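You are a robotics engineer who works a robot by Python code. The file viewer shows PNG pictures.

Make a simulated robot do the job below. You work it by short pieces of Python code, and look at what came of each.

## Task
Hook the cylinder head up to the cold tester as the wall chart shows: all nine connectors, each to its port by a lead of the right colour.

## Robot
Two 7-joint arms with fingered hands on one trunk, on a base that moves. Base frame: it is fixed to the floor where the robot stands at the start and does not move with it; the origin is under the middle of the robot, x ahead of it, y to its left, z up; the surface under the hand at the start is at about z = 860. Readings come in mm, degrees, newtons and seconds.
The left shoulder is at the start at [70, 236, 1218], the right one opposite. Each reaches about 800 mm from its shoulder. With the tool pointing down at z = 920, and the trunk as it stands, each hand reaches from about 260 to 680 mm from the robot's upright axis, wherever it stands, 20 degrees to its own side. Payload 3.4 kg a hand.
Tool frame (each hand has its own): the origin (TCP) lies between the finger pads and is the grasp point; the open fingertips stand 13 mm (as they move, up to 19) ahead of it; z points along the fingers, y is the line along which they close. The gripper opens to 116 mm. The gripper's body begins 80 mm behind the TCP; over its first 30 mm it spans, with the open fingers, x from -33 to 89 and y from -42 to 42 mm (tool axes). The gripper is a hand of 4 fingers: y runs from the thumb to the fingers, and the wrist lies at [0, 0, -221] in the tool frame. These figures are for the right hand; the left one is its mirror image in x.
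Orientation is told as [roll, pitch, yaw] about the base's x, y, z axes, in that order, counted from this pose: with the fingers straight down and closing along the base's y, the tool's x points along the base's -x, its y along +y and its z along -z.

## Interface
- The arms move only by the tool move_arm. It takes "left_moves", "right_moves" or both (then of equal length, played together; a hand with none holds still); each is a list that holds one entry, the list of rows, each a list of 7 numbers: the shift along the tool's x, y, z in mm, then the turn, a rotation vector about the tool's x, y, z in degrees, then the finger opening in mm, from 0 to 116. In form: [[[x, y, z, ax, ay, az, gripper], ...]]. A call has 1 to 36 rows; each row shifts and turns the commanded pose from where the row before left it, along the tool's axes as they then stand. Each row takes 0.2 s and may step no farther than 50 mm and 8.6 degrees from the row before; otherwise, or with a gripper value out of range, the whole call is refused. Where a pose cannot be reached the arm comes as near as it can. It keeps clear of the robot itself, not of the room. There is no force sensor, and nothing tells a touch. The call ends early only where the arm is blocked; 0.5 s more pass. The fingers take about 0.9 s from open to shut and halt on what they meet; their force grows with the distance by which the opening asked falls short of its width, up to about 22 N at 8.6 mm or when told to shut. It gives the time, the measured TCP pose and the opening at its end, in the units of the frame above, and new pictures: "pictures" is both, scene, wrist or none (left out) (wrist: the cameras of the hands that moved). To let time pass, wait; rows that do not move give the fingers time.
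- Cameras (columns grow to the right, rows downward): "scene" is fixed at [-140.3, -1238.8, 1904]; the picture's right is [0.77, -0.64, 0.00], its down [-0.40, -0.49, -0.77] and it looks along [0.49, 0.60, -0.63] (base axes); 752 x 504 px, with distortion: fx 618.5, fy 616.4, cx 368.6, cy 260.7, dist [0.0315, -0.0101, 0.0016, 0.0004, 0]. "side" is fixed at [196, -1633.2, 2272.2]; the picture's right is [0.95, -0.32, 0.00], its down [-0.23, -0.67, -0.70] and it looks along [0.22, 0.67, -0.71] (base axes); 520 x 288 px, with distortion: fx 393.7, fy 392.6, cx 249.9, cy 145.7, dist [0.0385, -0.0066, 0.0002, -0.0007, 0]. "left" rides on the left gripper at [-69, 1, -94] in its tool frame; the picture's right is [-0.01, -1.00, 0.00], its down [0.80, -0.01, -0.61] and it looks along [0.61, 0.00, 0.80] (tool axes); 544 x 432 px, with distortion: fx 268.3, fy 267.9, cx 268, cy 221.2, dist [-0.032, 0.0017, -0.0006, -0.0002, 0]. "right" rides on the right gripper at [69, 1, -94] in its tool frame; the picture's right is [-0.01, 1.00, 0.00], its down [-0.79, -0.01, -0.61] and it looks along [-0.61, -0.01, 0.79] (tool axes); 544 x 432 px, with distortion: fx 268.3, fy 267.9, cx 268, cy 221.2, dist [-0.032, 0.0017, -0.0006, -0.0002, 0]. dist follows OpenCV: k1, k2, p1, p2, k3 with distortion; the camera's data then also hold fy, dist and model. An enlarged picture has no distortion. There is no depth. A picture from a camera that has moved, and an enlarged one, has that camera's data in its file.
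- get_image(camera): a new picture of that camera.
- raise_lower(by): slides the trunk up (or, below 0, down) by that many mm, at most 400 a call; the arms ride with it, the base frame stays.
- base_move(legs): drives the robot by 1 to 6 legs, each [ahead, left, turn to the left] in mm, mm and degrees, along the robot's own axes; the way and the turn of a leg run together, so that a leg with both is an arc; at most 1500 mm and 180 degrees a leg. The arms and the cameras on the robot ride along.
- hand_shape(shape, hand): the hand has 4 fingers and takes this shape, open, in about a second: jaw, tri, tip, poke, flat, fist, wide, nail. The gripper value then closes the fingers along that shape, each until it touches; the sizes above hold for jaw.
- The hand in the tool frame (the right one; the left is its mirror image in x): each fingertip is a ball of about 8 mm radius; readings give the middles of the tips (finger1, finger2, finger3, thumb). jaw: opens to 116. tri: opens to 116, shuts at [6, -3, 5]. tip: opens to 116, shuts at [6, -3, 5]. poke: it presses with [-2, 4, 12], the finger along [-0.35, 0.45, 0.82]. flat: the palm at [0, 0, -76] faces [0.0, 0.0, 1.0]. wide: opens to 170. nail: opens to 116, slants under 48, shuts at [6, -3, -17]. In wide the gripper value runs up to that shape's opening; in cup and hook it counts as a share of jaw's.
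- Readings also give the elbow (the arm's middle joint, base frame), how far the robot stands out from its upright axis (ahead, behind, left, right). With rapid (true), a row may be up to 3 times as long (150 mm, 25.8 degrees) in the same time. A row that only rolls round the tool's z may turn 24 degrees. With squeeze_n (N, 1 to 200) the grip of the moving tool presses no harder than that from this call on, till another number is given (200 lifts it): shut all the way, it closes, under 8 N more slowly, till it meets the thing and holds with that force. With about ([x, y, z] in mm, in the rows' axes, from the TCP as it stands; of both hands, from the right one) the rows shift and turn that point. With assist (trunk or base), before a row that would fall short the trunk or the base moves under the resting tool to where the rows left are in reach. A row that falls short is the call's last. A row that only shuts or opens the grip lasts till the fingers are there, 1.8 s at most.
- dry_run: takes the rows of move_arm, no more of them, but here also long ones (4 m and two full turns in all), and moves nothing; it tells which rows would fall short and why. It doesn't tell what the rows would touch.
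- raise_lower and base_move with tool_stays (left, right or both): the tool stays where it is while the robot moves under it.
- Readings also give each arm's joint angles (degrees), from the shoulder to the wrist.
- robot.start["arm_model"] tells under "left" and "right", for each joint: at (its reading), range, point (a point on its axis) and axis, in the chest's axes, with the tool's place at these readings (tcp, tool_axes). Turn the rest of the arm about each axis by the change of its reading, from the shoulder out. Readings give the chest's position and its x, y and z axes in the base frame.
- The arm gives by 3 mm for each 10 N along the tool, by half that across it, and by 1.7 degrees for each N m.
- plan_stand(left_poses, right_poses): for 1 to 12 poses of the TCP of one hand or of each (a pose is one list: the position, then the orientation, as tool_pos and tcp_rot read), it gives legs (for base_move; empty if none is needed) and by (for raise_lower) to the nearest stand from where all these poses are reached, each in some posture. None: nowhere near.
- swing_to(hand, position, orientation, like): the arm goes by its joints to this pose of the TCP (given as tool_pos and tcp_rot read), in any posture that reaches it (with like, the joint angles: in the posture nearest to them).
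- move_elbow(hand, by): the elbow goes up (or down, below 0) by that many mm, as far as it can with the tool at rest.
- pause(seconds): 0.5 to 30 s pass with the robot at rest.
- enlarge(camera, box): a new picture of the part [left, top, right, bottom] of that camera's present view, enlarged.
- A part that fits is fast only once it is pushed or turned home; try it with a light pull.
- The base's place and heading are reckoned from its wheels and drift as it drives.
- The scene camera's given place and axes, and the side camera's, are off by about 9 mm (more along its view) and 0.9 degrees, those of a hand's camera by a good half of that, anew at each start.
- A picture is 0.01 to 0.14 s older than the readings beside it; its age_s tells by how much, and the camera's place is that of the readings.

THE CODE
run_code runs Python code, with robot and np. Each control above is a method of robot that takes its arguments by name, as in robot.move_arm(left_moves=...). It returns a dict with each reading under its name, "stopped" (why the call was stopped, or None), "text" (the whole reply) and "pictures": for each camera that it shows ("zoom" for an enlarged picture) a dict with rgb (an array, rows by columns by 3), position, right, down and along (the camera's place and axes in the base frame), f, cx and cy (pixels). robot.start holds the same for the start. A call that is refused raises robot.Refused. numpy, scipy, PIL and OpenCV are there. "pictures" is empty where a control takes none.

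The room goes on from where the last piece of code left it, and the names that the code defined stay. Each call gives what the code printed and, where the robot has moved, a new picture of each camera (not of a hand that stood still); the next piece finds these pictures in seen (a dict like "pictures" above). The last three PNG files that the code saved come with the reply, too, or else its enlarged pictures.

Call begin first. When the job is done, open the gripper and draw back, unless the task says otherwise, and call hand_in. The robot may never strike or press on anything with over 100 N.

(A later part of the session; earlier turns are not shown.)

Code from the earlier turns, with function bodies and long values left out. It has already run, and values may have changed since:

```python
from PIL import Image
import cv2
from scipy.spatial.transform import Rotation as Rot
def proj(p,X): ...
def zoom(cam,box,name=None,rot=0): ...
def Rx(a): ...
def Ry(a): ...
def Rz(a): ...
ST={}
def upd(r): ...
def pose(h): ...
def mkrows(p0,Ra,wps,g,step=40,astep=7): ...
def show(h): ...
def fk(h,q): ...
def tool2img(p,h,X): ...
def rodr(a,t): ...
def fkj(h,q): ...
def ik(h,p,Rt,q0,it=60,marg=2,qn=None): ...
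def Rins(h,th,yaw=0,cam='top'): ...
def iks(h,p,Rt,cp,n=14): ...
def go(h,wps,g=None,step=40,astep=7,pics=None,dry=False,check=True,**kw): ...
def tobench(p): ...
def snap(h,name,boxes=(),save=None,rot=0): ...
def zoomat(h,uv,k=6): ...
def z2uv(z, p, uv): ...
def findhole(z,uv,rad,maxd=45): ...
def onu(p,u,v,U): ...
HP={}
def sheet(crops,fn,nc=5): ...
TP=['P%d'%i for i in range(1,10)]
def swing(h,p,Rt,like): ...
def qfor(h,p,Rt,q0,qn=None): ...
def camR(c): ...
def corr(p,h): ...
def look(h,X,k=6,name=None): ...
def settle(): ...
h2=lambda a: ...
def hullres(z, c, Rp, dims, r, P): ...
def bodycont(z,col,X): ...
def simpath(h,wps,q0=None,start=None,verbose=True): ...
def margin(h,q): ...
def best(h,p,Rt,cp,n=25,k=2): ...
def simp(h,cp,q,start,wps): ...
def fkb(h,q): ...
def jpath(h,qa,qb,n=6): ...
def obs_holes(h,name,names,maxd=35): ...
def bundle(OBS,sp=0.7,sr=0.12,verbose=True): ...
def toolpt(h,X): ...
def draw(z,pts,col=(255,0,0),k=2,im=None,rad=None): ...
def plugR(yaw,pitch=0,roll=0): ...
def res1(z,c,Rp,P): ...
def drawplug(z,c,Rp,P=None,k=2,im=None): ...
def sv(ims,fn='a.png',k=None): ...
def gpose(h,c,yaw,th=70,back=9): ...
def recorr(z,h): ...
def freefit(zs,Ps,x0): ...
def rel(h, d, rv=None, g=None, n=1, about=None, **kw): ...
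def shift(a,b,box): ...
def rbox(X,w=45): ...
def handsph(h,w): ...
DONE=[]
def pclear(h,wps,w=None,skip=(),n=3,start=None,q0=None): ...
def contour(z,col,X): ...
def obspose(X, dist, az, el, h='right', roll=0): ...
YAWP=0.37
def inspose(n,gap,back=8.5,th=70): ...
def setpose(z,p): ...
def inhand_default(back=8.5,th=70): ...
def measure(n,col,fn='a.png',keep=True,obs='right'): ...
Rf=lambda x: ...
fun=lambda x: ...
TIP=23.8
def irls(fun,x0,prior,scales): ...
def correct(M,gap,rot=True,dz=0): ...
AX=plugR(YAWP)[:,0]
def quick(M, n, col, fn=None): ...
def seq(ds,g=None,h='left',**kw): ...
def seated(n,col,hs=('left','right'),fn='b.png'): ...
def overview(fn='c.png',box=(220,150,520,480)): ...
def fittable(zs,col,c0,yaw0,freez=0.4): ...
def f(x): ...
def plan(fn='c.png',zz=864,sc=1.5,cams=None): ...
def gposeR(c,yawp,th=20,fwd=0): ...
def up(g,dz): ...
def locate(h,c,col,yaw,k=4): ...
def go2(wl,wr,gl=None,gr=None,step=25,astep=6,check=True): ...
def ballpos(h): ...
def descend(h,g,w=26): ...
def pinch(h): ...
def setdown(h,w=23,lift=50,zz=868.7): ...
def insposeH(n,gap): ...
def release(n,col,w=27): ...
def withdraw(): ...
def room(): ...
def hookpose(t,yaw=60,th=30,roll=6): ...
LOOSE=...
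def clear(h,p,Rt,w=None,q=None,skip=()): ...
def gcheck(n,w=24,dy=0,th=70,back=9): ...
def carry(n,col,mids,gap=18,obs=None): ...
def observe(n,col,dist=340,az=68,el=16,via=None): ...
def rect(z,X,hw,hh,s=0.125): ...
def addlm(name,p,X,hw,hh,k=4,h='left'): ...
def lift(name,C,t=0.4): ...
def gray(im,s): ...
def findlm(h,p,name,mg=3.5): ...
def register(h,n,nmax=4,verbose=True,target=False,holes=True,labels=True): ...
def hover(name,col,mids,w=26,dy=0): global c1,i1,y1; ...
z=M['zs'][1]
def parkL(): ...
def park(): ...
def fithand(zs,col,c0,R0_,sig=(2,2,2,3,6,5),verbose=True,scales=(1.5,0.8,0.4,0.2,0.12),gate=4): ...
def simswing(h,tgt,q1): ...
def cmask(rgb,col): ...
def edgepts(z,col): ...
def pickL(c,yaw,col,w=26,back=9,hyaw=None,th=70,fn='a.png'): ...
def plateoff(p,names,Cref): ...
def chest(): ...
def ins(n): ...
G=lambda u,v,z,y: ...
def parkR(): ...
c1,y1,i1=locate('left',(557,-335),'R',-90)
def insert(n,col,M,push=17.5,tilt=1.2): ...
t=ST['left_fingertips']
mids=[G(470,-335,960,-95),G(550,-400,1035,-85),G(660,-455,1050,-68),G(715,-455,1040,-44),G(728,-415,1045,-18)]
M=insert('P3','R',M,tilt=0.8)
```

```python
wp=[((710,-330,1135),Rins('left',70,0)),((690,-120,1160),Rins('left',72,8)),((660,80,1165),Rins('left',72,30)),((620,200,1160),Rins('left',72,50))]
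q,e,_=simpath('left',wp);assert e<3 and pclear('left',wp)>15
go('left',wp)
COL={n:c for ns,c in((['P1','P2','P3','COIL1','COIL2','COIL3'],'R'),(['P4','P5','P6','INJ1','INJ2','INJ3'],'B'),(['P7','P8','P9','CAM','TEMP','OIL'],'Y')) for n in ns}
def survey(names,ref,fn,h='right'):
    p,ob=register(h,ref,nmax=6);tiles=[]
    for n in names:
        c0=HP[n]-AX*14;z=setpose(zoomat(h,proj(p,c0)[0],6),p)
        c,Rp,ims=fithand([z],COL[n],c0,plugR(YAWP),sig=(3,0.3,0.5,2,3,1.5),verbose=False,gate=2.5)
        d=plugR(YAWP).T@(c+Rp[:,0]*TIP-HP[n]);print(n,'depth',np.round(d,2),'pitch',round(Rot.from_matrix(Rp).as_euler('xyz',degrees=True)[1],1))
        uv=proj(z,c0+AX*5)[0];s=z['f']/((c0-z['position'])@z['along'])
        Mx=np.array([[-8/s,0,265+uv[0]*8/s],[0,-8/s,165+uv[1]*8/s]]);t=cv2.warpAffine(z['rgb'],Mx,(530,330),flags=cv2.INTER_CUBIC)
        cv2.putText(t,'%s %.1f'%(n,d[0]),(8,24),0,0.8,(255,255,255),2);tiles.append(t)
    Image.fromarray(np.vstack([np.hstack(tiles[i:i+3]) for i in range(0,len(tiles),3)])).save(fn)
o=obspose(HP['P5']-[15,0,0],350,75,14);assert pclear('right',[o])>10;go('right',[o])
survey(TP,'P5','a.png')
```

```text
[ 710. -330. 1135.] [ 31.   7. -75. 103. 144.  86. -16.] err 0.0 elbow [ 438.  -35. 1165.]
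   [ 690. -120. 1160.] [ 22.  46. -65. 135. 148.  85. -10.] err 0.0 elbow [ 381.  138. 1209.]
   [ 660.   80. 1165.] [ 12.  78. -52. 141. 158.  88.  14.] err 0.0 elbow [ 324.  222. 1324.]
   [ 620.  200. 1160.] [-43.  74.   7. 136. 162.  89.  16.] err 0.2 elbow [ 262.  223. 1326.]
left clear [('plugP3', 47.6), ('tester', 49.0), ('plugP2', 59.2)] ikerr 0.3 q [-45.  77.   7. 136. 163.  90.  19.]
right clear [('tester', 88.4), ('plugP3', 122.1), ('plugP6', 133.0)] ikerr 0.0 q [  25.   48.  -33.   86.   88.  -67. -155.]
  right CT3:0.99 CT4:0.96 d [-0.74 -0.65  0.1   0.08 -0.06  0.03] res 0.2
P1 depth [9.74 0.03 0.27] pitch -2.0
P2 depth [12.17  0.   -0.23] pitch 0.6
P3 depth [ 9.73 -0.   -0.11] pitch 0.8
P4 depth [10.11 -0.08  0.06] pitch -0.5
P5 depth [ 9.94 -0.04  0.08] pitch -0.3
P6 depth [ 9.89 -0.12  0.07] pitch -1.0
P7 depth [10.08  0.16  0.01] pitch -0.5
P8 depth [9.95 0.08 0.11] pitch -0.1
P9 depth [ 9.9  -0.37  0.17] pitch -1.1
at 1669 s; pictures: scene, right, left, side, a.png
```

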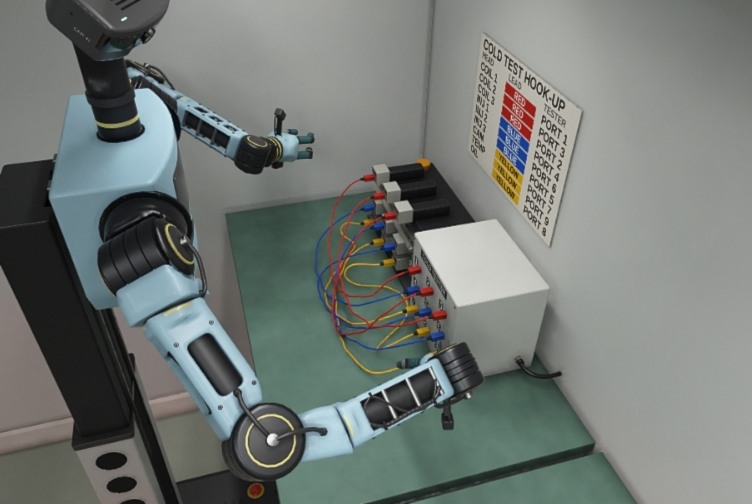

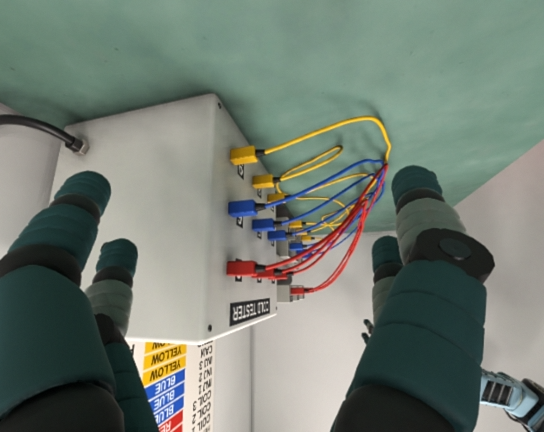

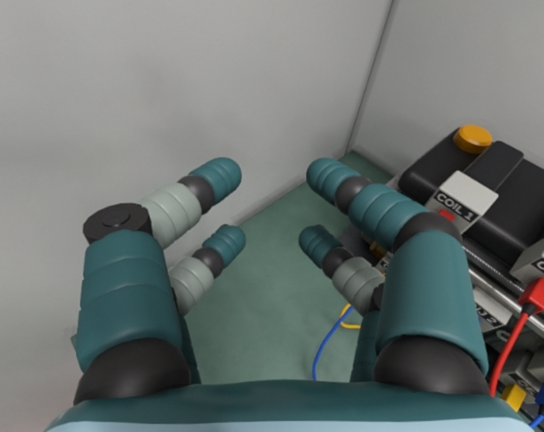

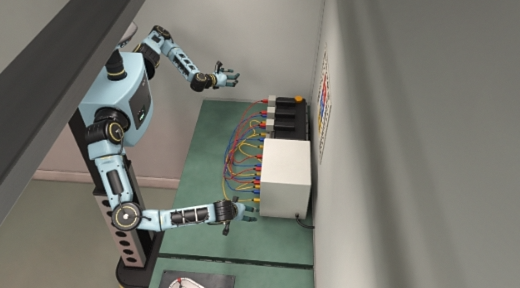

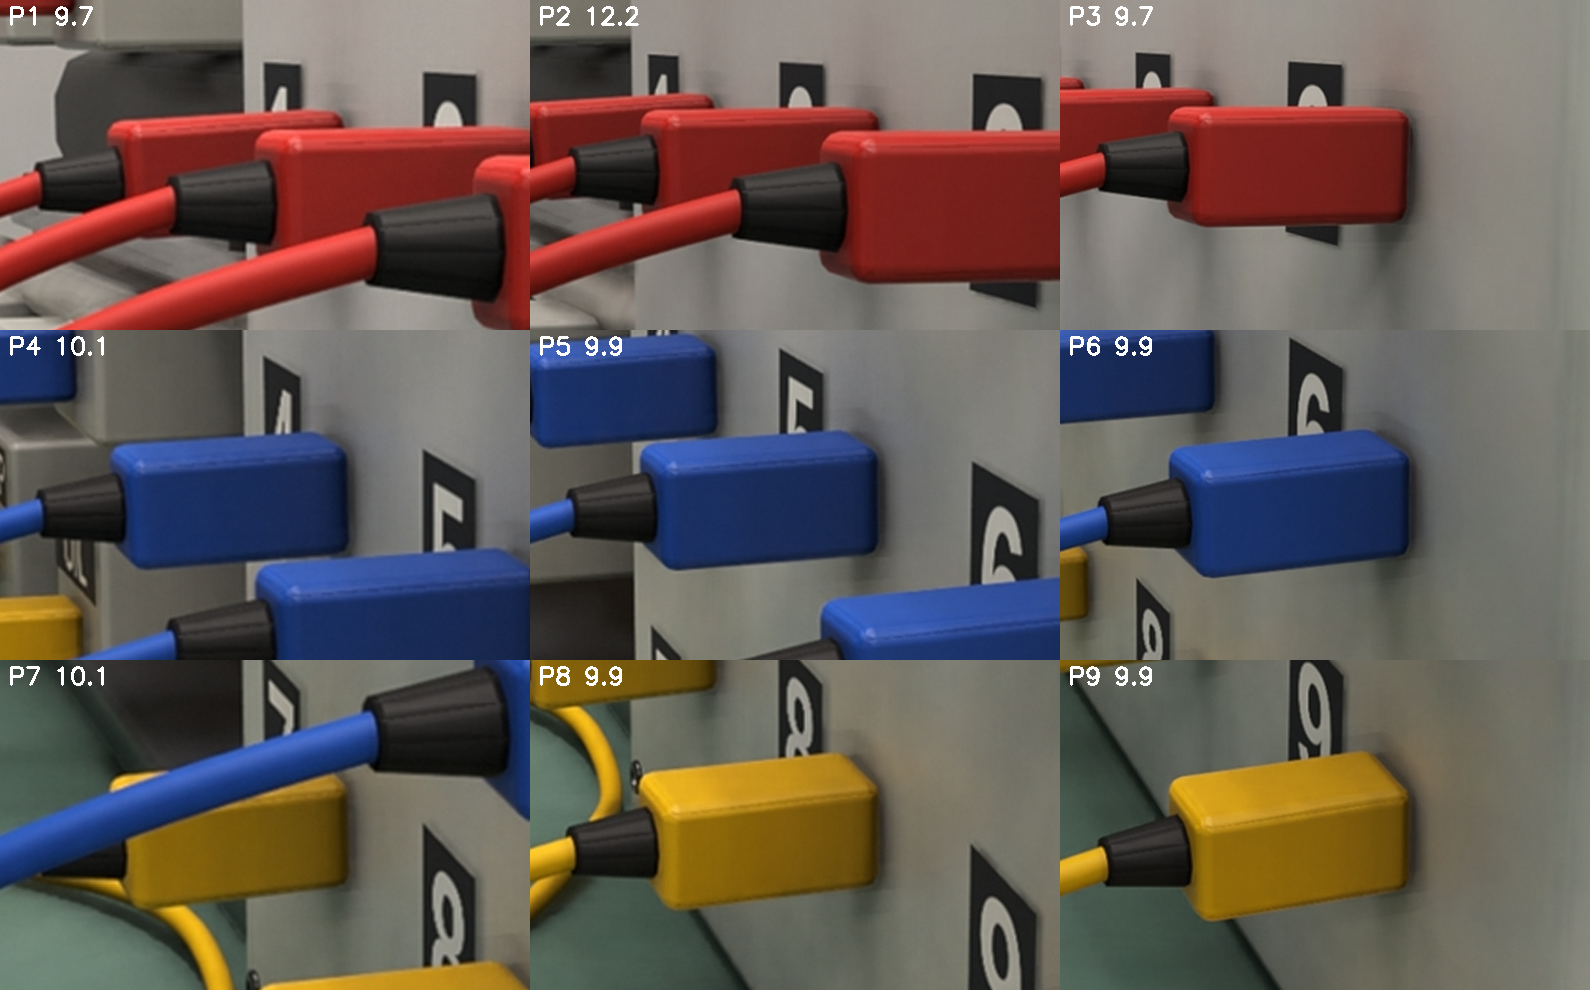

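```python
o=obspose(HP['COIL2']-[15,0,45],380,69,27);print(o[0])
wp=[((690,-520,1150),o[1]),((660,-320,1165),o[1]),o]
assert pclear('right',wp,n=5)>15;go('right',wp)
survey(['COIL1','COIL2','COIL3','INJ1','INJ2','INJ3','CAM','TEMP','OIL'],'INJ2','a.png')
```

```text
[ 699.62 -154.62 1128.49]
right clear [('tester', 36.8), ('plugP1', 68.8), ('plugP2', 86.0), ('body', 92.6), ('plugP3', 105.5)] ikerr 0.0 q [ 54.   4. -61.  85.  52. -83. -93.]
  right LINJ3b:0.98 LCOIL2b:0.98 LCOIL3a:0.99 LCOIL3b:0.99 LP4:0.92 LP1:0.99 d [ 0.54  0.33  1.07  0.06  0.07 -0.07] res 0.8
COIL1 depth [10.25 -0.04  0.32] pitch -0.3
COIL2 depth [ 9.79 -0.24  0.49] pitch -0.7
COIL3 depth [10.05 -0.53  0.38] pitch -0.6
INJ1 depth [9.48 0.03 0.41] pitch -2.4
INJ2 depth [10.07  0.21  0.01] pitch 0.1
INJ3 depth [10.06 -0.    0.04] pitch 0.0
CAM depth [ 9.91 -0.05 -0.1 ] pitch 2.2
TEMP depth [10.18 -0.26  0.37] pitch -0.9
OIL depth [10.12 -0.22  0.03] pitch 0.8
at 1673 s; pictures: scene, right, side, a.png
```

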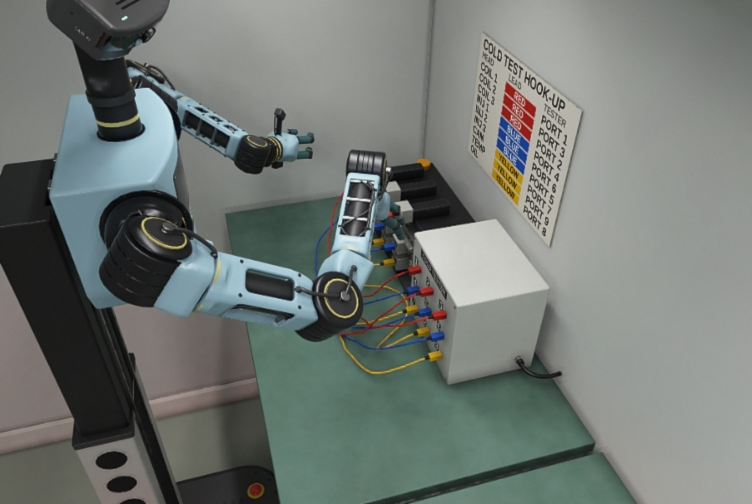

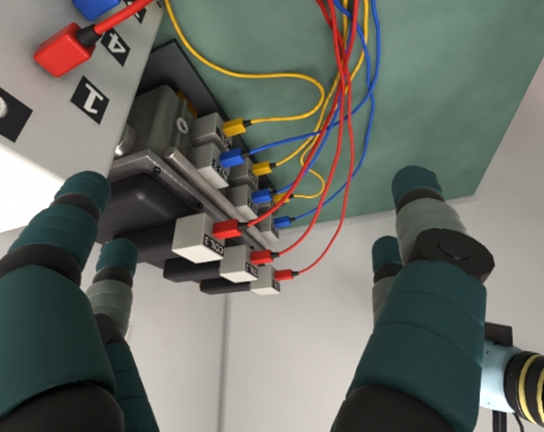

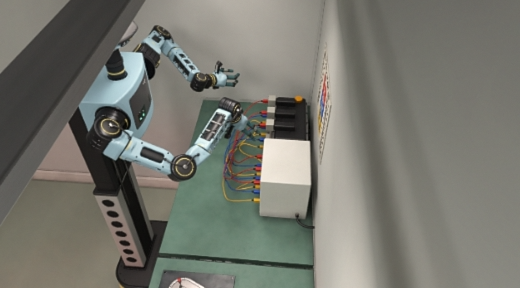

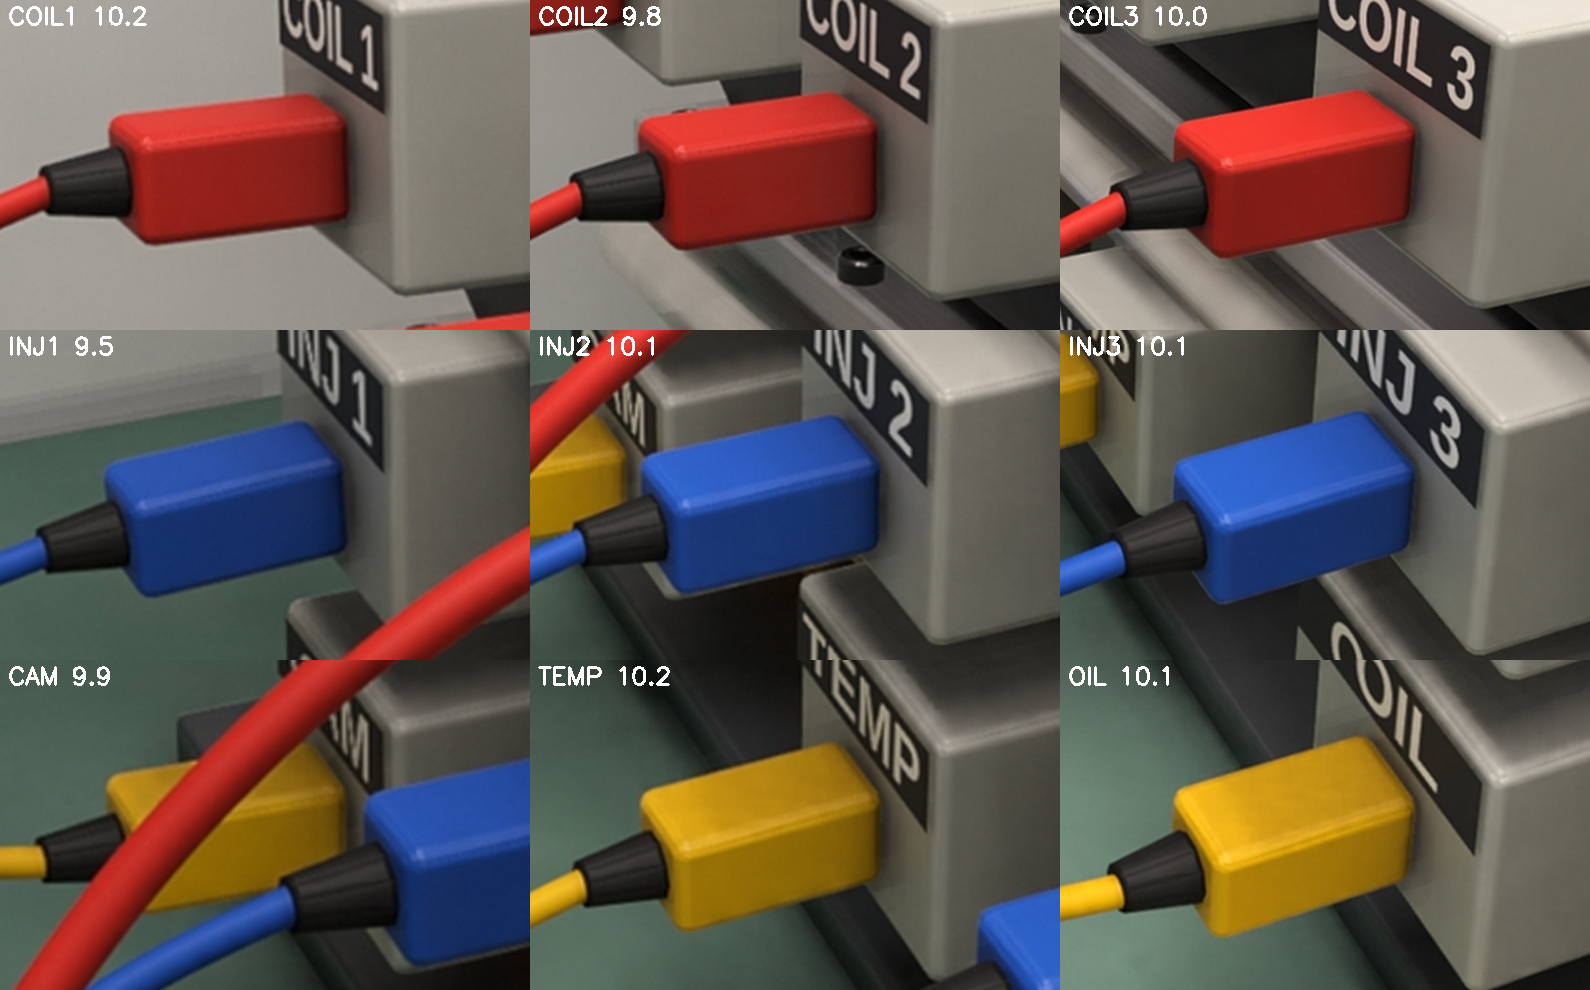

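```python
p,Rc=pose('right');o=obspose(HP['P1']-[15,0,0],340,69,24)
wp=[((660,-320,1165),Rc),((670,-440,1140),o[1]),o];assert pclear('right',wp)>10;go('right',wp)
wl=[((660,80,1165),Rins('left',72,30)),((700,-100,1150),Rins('left',72,6)),((735,-210,1120),Rins('left',70,0)),((748,-210,1092),Rins('left',70,0))]
q,e,_=simpath('left',wl);assert e<3 and pclear('left',wl,w=40)>12
go('left',wl,g=40)
d=seated('P1','R',fn='a.png')
r=upd(robot.pause(seconds=20))
d=seated('P1','R',fn='a.png')
```

```text
right clear [('tester', 22.4), ('plugP1', 69.5), ('plugP3', 83.6)] ikerr 0.0 q [  39.   43.  -42.  107.   70.  -79. -115.]
   [ 660.   80. 1165.] [-15.  66. -23. 141. 153.  83.   2.] err 0.1 elbow [ 285.  207. 1275.]
   [ 700. -100. 1150.] [  4.  43. -46. 134. 145.  71. -18.] err 0.1 elbow [ 326.  133. 1186.]
   [ 735. -210. 1120.] [ 14.  23. -56. 116. 144.  69. -24.] err 0.1 elbow [ 372.   48. 1150.]
   [ 748. -210. 1092.] [ 15.  23. -56. 110. 142.  65. -20.] err 0.1 elbow [ 373.   45. 1149.]
left clear [('plugP1', 30.7), ('tester', 33.5), ('plugP2', 44.2)] ikerr 0.2 q [ 15.  23. -56. 110. 142.  65. -20.]
P1 seated depth [9.8  0.13 0.27] rpy [-0.32 -2.51  0.86]
P1 seated depth [9.8  0.07 0.22] rpy [-0.43 -2.28  0.74]
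at 1700 s; pictures: scene, right, left, side, a.png
```

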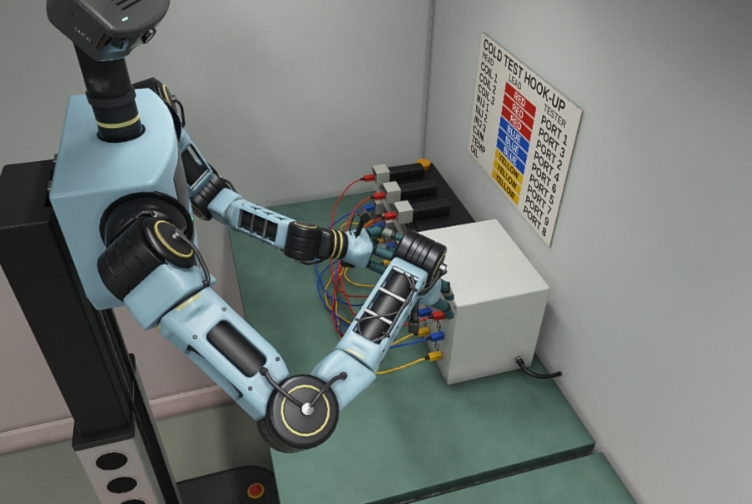

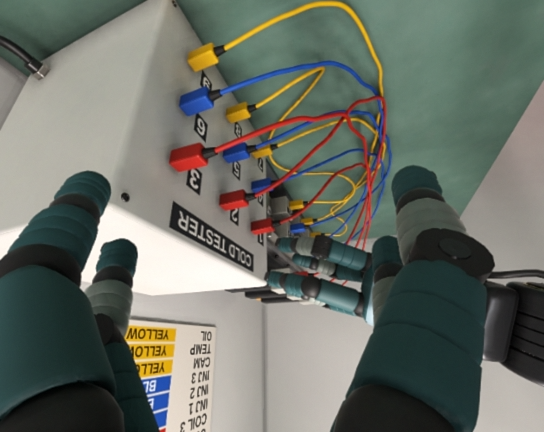

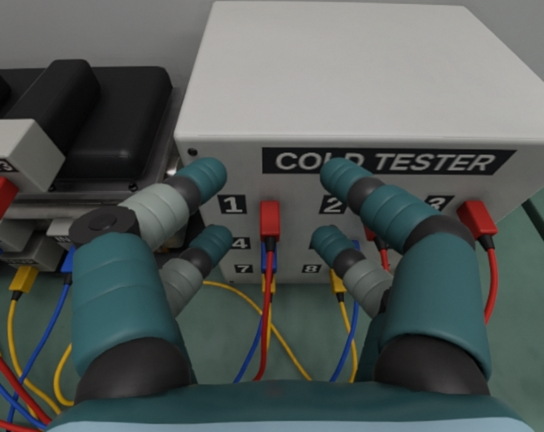

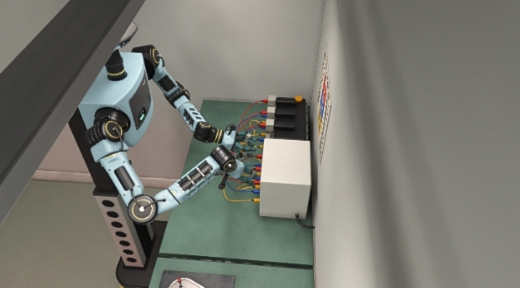

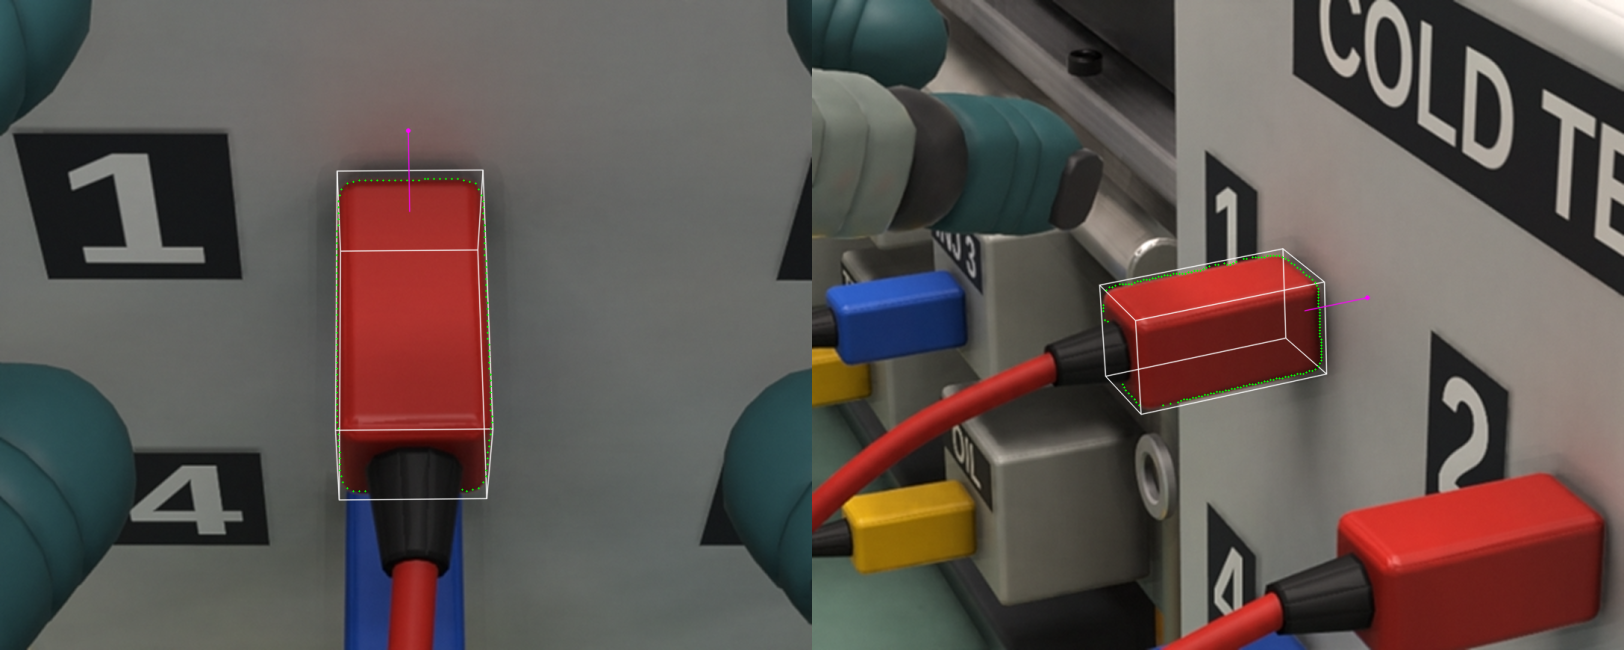

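```python
parkR()
wl=[((725,-210,1130),Rins('left',70,0)),((680,-90,1175),Rins('left',72,10)),((620,80,1190),Rins('left',72,35)),((560,170,1190),Rins('left',72,55))]
q,e,_=simpath('left',wl);assert e<3 and pclear('left',wl,w=40)>12
go('left',wl);print(pclear('left',[pose('left')],w=116));rel('left',[0,0,0],g=116)
r=upd(robot.pause(seconds=5));show('left');show('right')
z=zoom('scene',(455,20,605,255));Image.fromarray(cv2.resize(z['rgb'],None,fx=1.6,fy=1.6,interpolation=cv2.INTER_CUBIC)).save('a.png')
overview('b.png',(290,150,480,390));overview('c.png',(200,130,620,500))
print(len(DONE),LOOSE)
```

```text
right clear [('tester', 29.5), ('plugP3', 91.4), ('plugP2', 143.1)] ikerr 0.3 q [  24.  120.  -53.   90.  130.  -63. -160.]
   [ 725. -210. 1130.] [ 12.  23. -54. 119. 144.  70. -27.] err 0.0 elbow [ 362.   46. 1146.]
   [ 680.  -90. 1175.] [  1.  42. -43. 140. 144.  78. -22.] err 0.0 elbow [ 314.  126. 1179.]
   [ 620.   80. 1190.] [-25.  36. -13. 142. 133.  79. -19.] err 27.7 elbow [ 218.  112. 1180.]
   [ 560.  170. 1190.] [-33.  14.   4. 142. 126.  75. -26.] err 30.3 elbow [ 171.   27. 1158.]
Traceback (most recent call last):
  File "code175", line 3, in <module>
    q,e,_=simpath('left',wl);assert e<3 and pclear('left',wl,w=40)>12
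                                    ^^^^^^^^^^^^^^^^^^^^^^^^^^^^^^^^^
AssertionError
at 1704 s; pictures: scene, right, side
```

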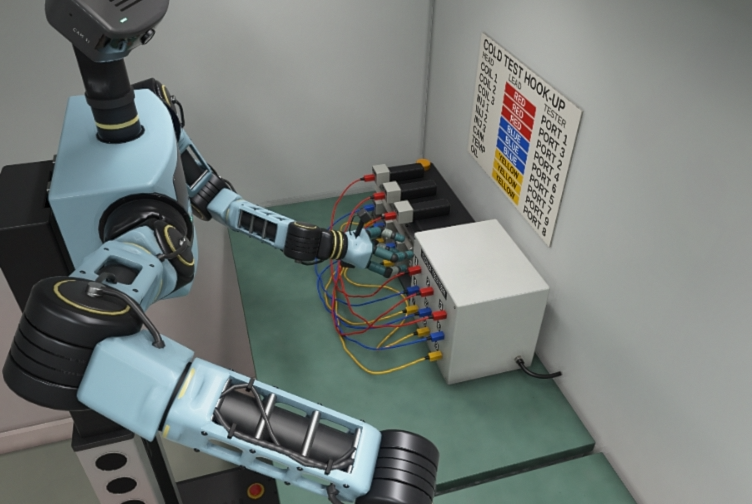

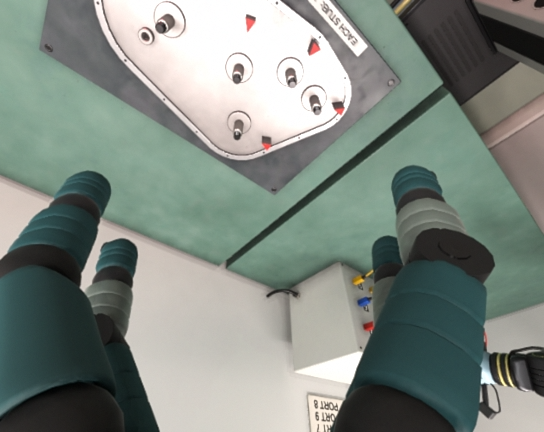

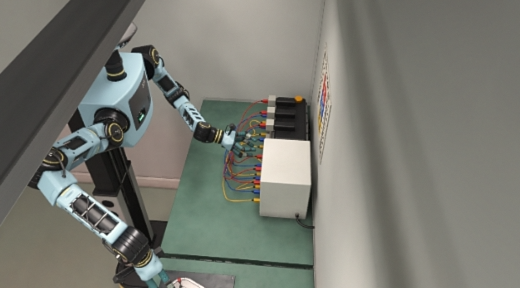

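```python
wl=[((725,-210,1130),Rins('left',70,0)),((715,-180,1220),Rins('left',84,-15)),((745,-130,1300),Rins('left',88,-25))]
q,e,_=simpath('left',wl);assert e<3 and pclear('left',wl,w=40)>12
go('left',wl);assert pclear('left',[pose('left')],w=116)>40;rel('left',[0,0,0],g=116)
r=upd(robot.pause(seconds=5));show('left');show('right')
z=zoom('scene',(455,20,605,255));Image.fromarray(cv2.resize(z['rgb'],None,fx=1.6,fy=1.6,interpolation=cv2.INTER_CUBIC)).save('a.png')
overview('b.png',(290,150,480,390));overview('c.png',(200,130,620,500))
print(len(DONE),LOOSE)
```

```text
[ 725. -210. 1130.] [ 12.  23. -54. 119. 144.  70. -27.] err 0.0 elbow [ 362.   46. 1146.]
   [ 715. -180. 1220.] [ 11.  44. -47. 135. 148.  51. -23.] err 0.0 elbow [ 349.  136. 1194.]
   [ 745. -130. 1300.] [ 37.  72. -54. 136. 161.  35.  -2.] err 0.3 elbow [ 368.  212. 1320.]
left clear [('plugP1', 36.0), ('tester', 38.5), ('plugP2', 47.2)] ikerr 0.3 q [ 33.  71. -50. 136. 163.  34.  -5.]
left clear [('wallL', 101.5), ('tester', 187.7), ('COIL3', 190.5)] ikerr 0.2 q [ 25.  69. -43. 137. 163.  33.  -8.]
left pos [ 741.95 -127.6  1298.4 ] rpy [  0.7  -88.   -25.66] w 115.6 q [23.1, 69.7, -41.2, 137.0, 163.0, 32.6, -8.0] elbow [ 355.82  208.38 1303.6 ]
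right pos [ 538.19 -878.69 1192.6 ] rpy [ -0.1  -10.2   40.14] w 115.0 q [25.5, 120.7, -53.9, 91.6, 129.4, -63.1, -159.2] elbow [ 257.63 -761.41 1516.1 ]
18 {}
at 1712 s; pictures: scene, left, side, a.png, b.png, c.png
```

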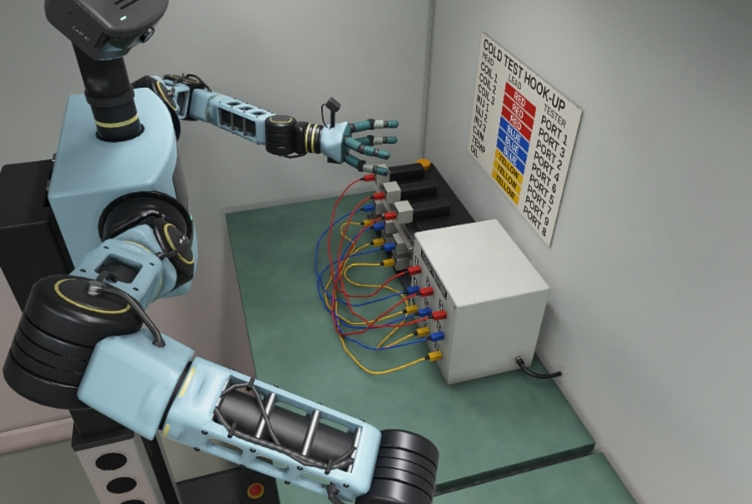

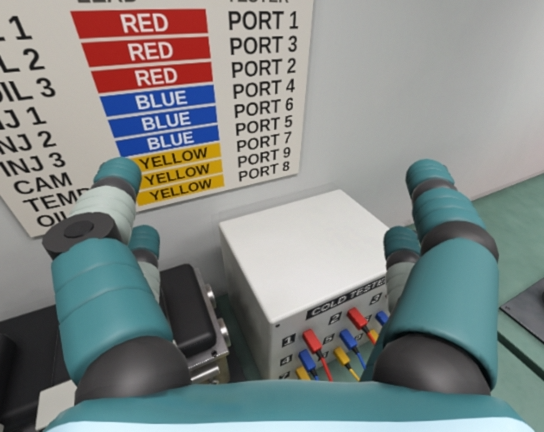

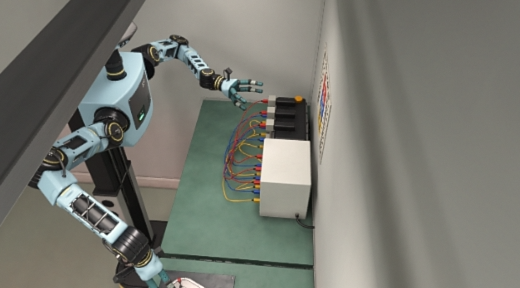

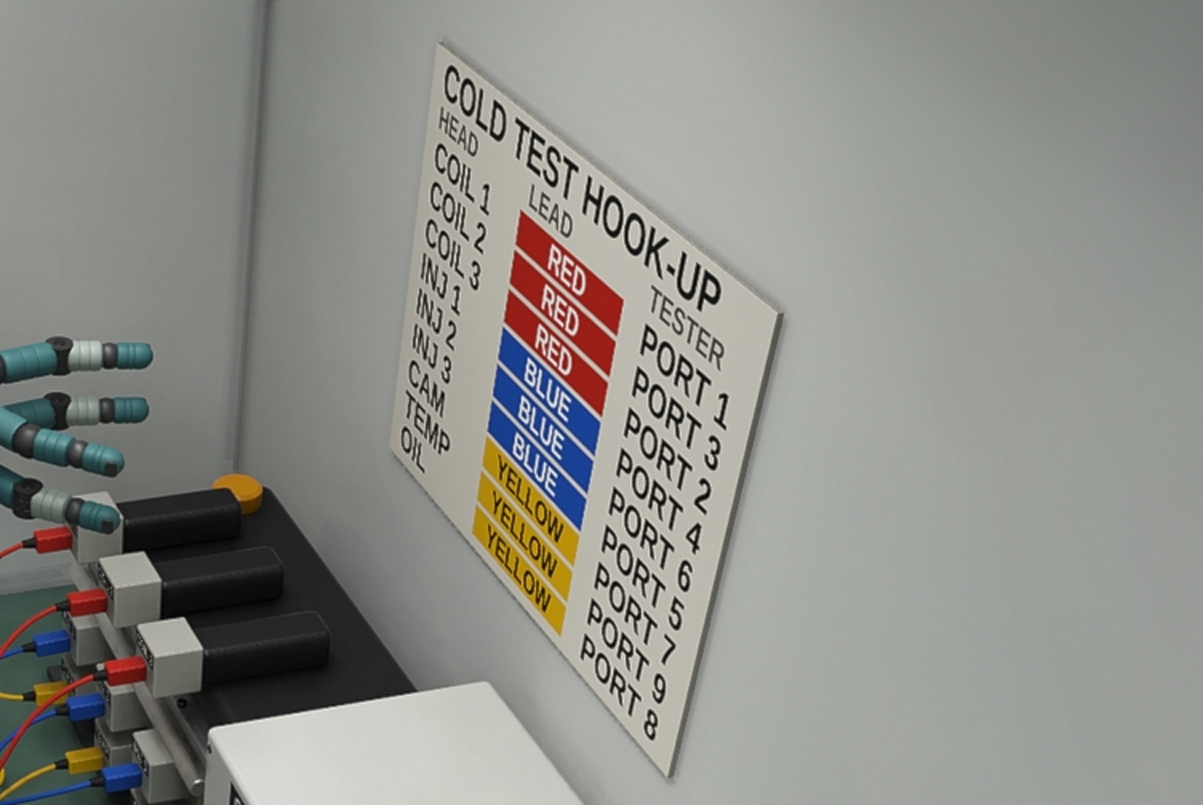

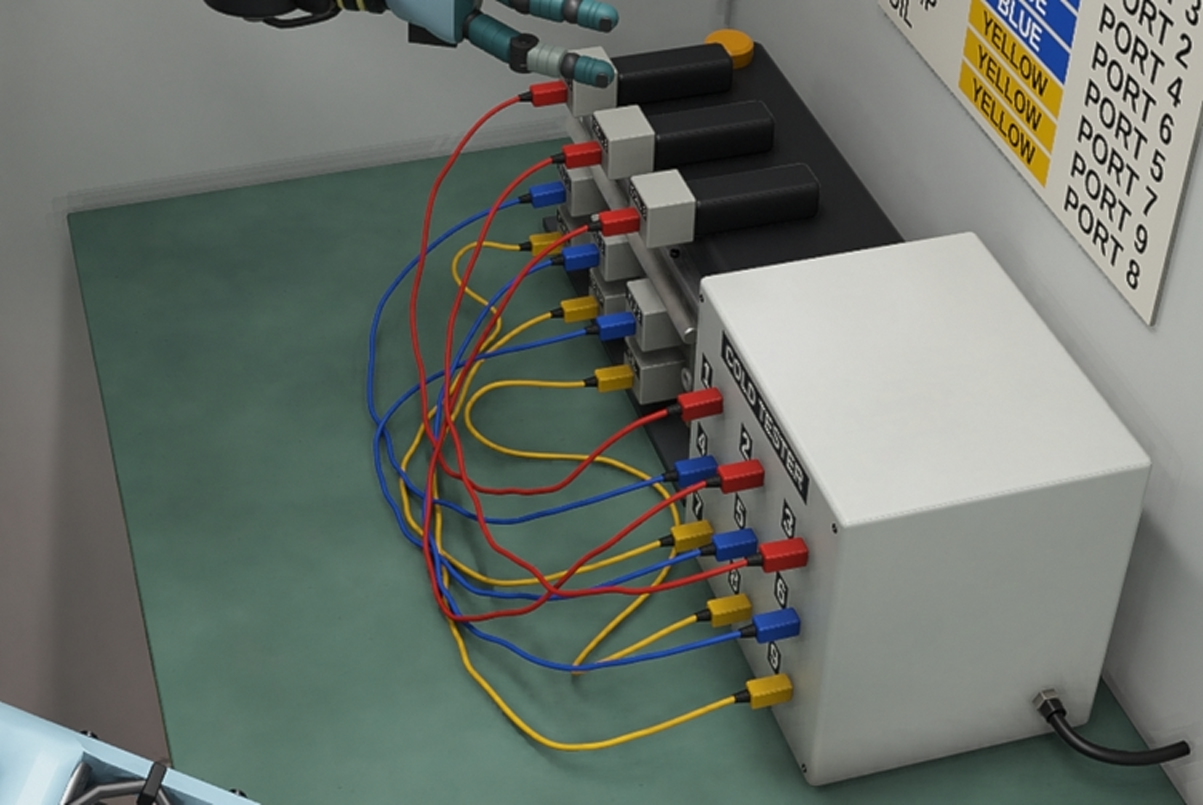

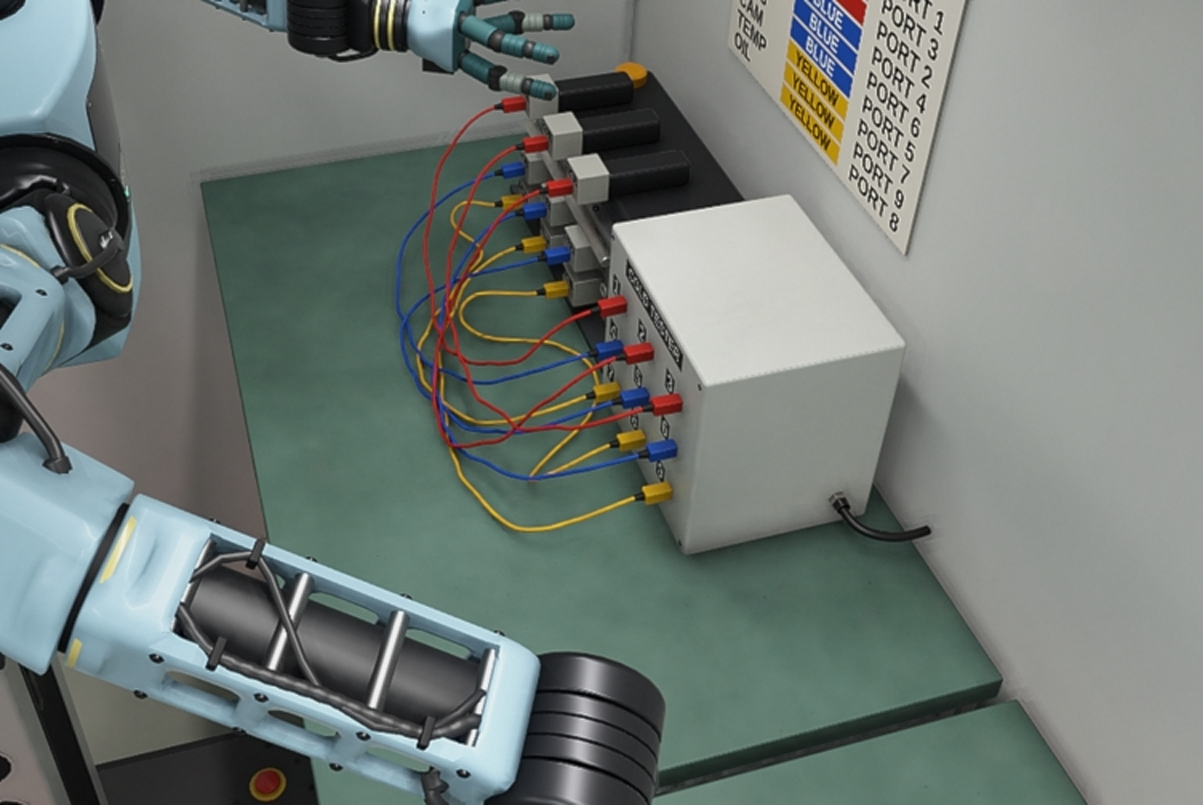

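Request:
hand_in()

```text
Handed in.
```

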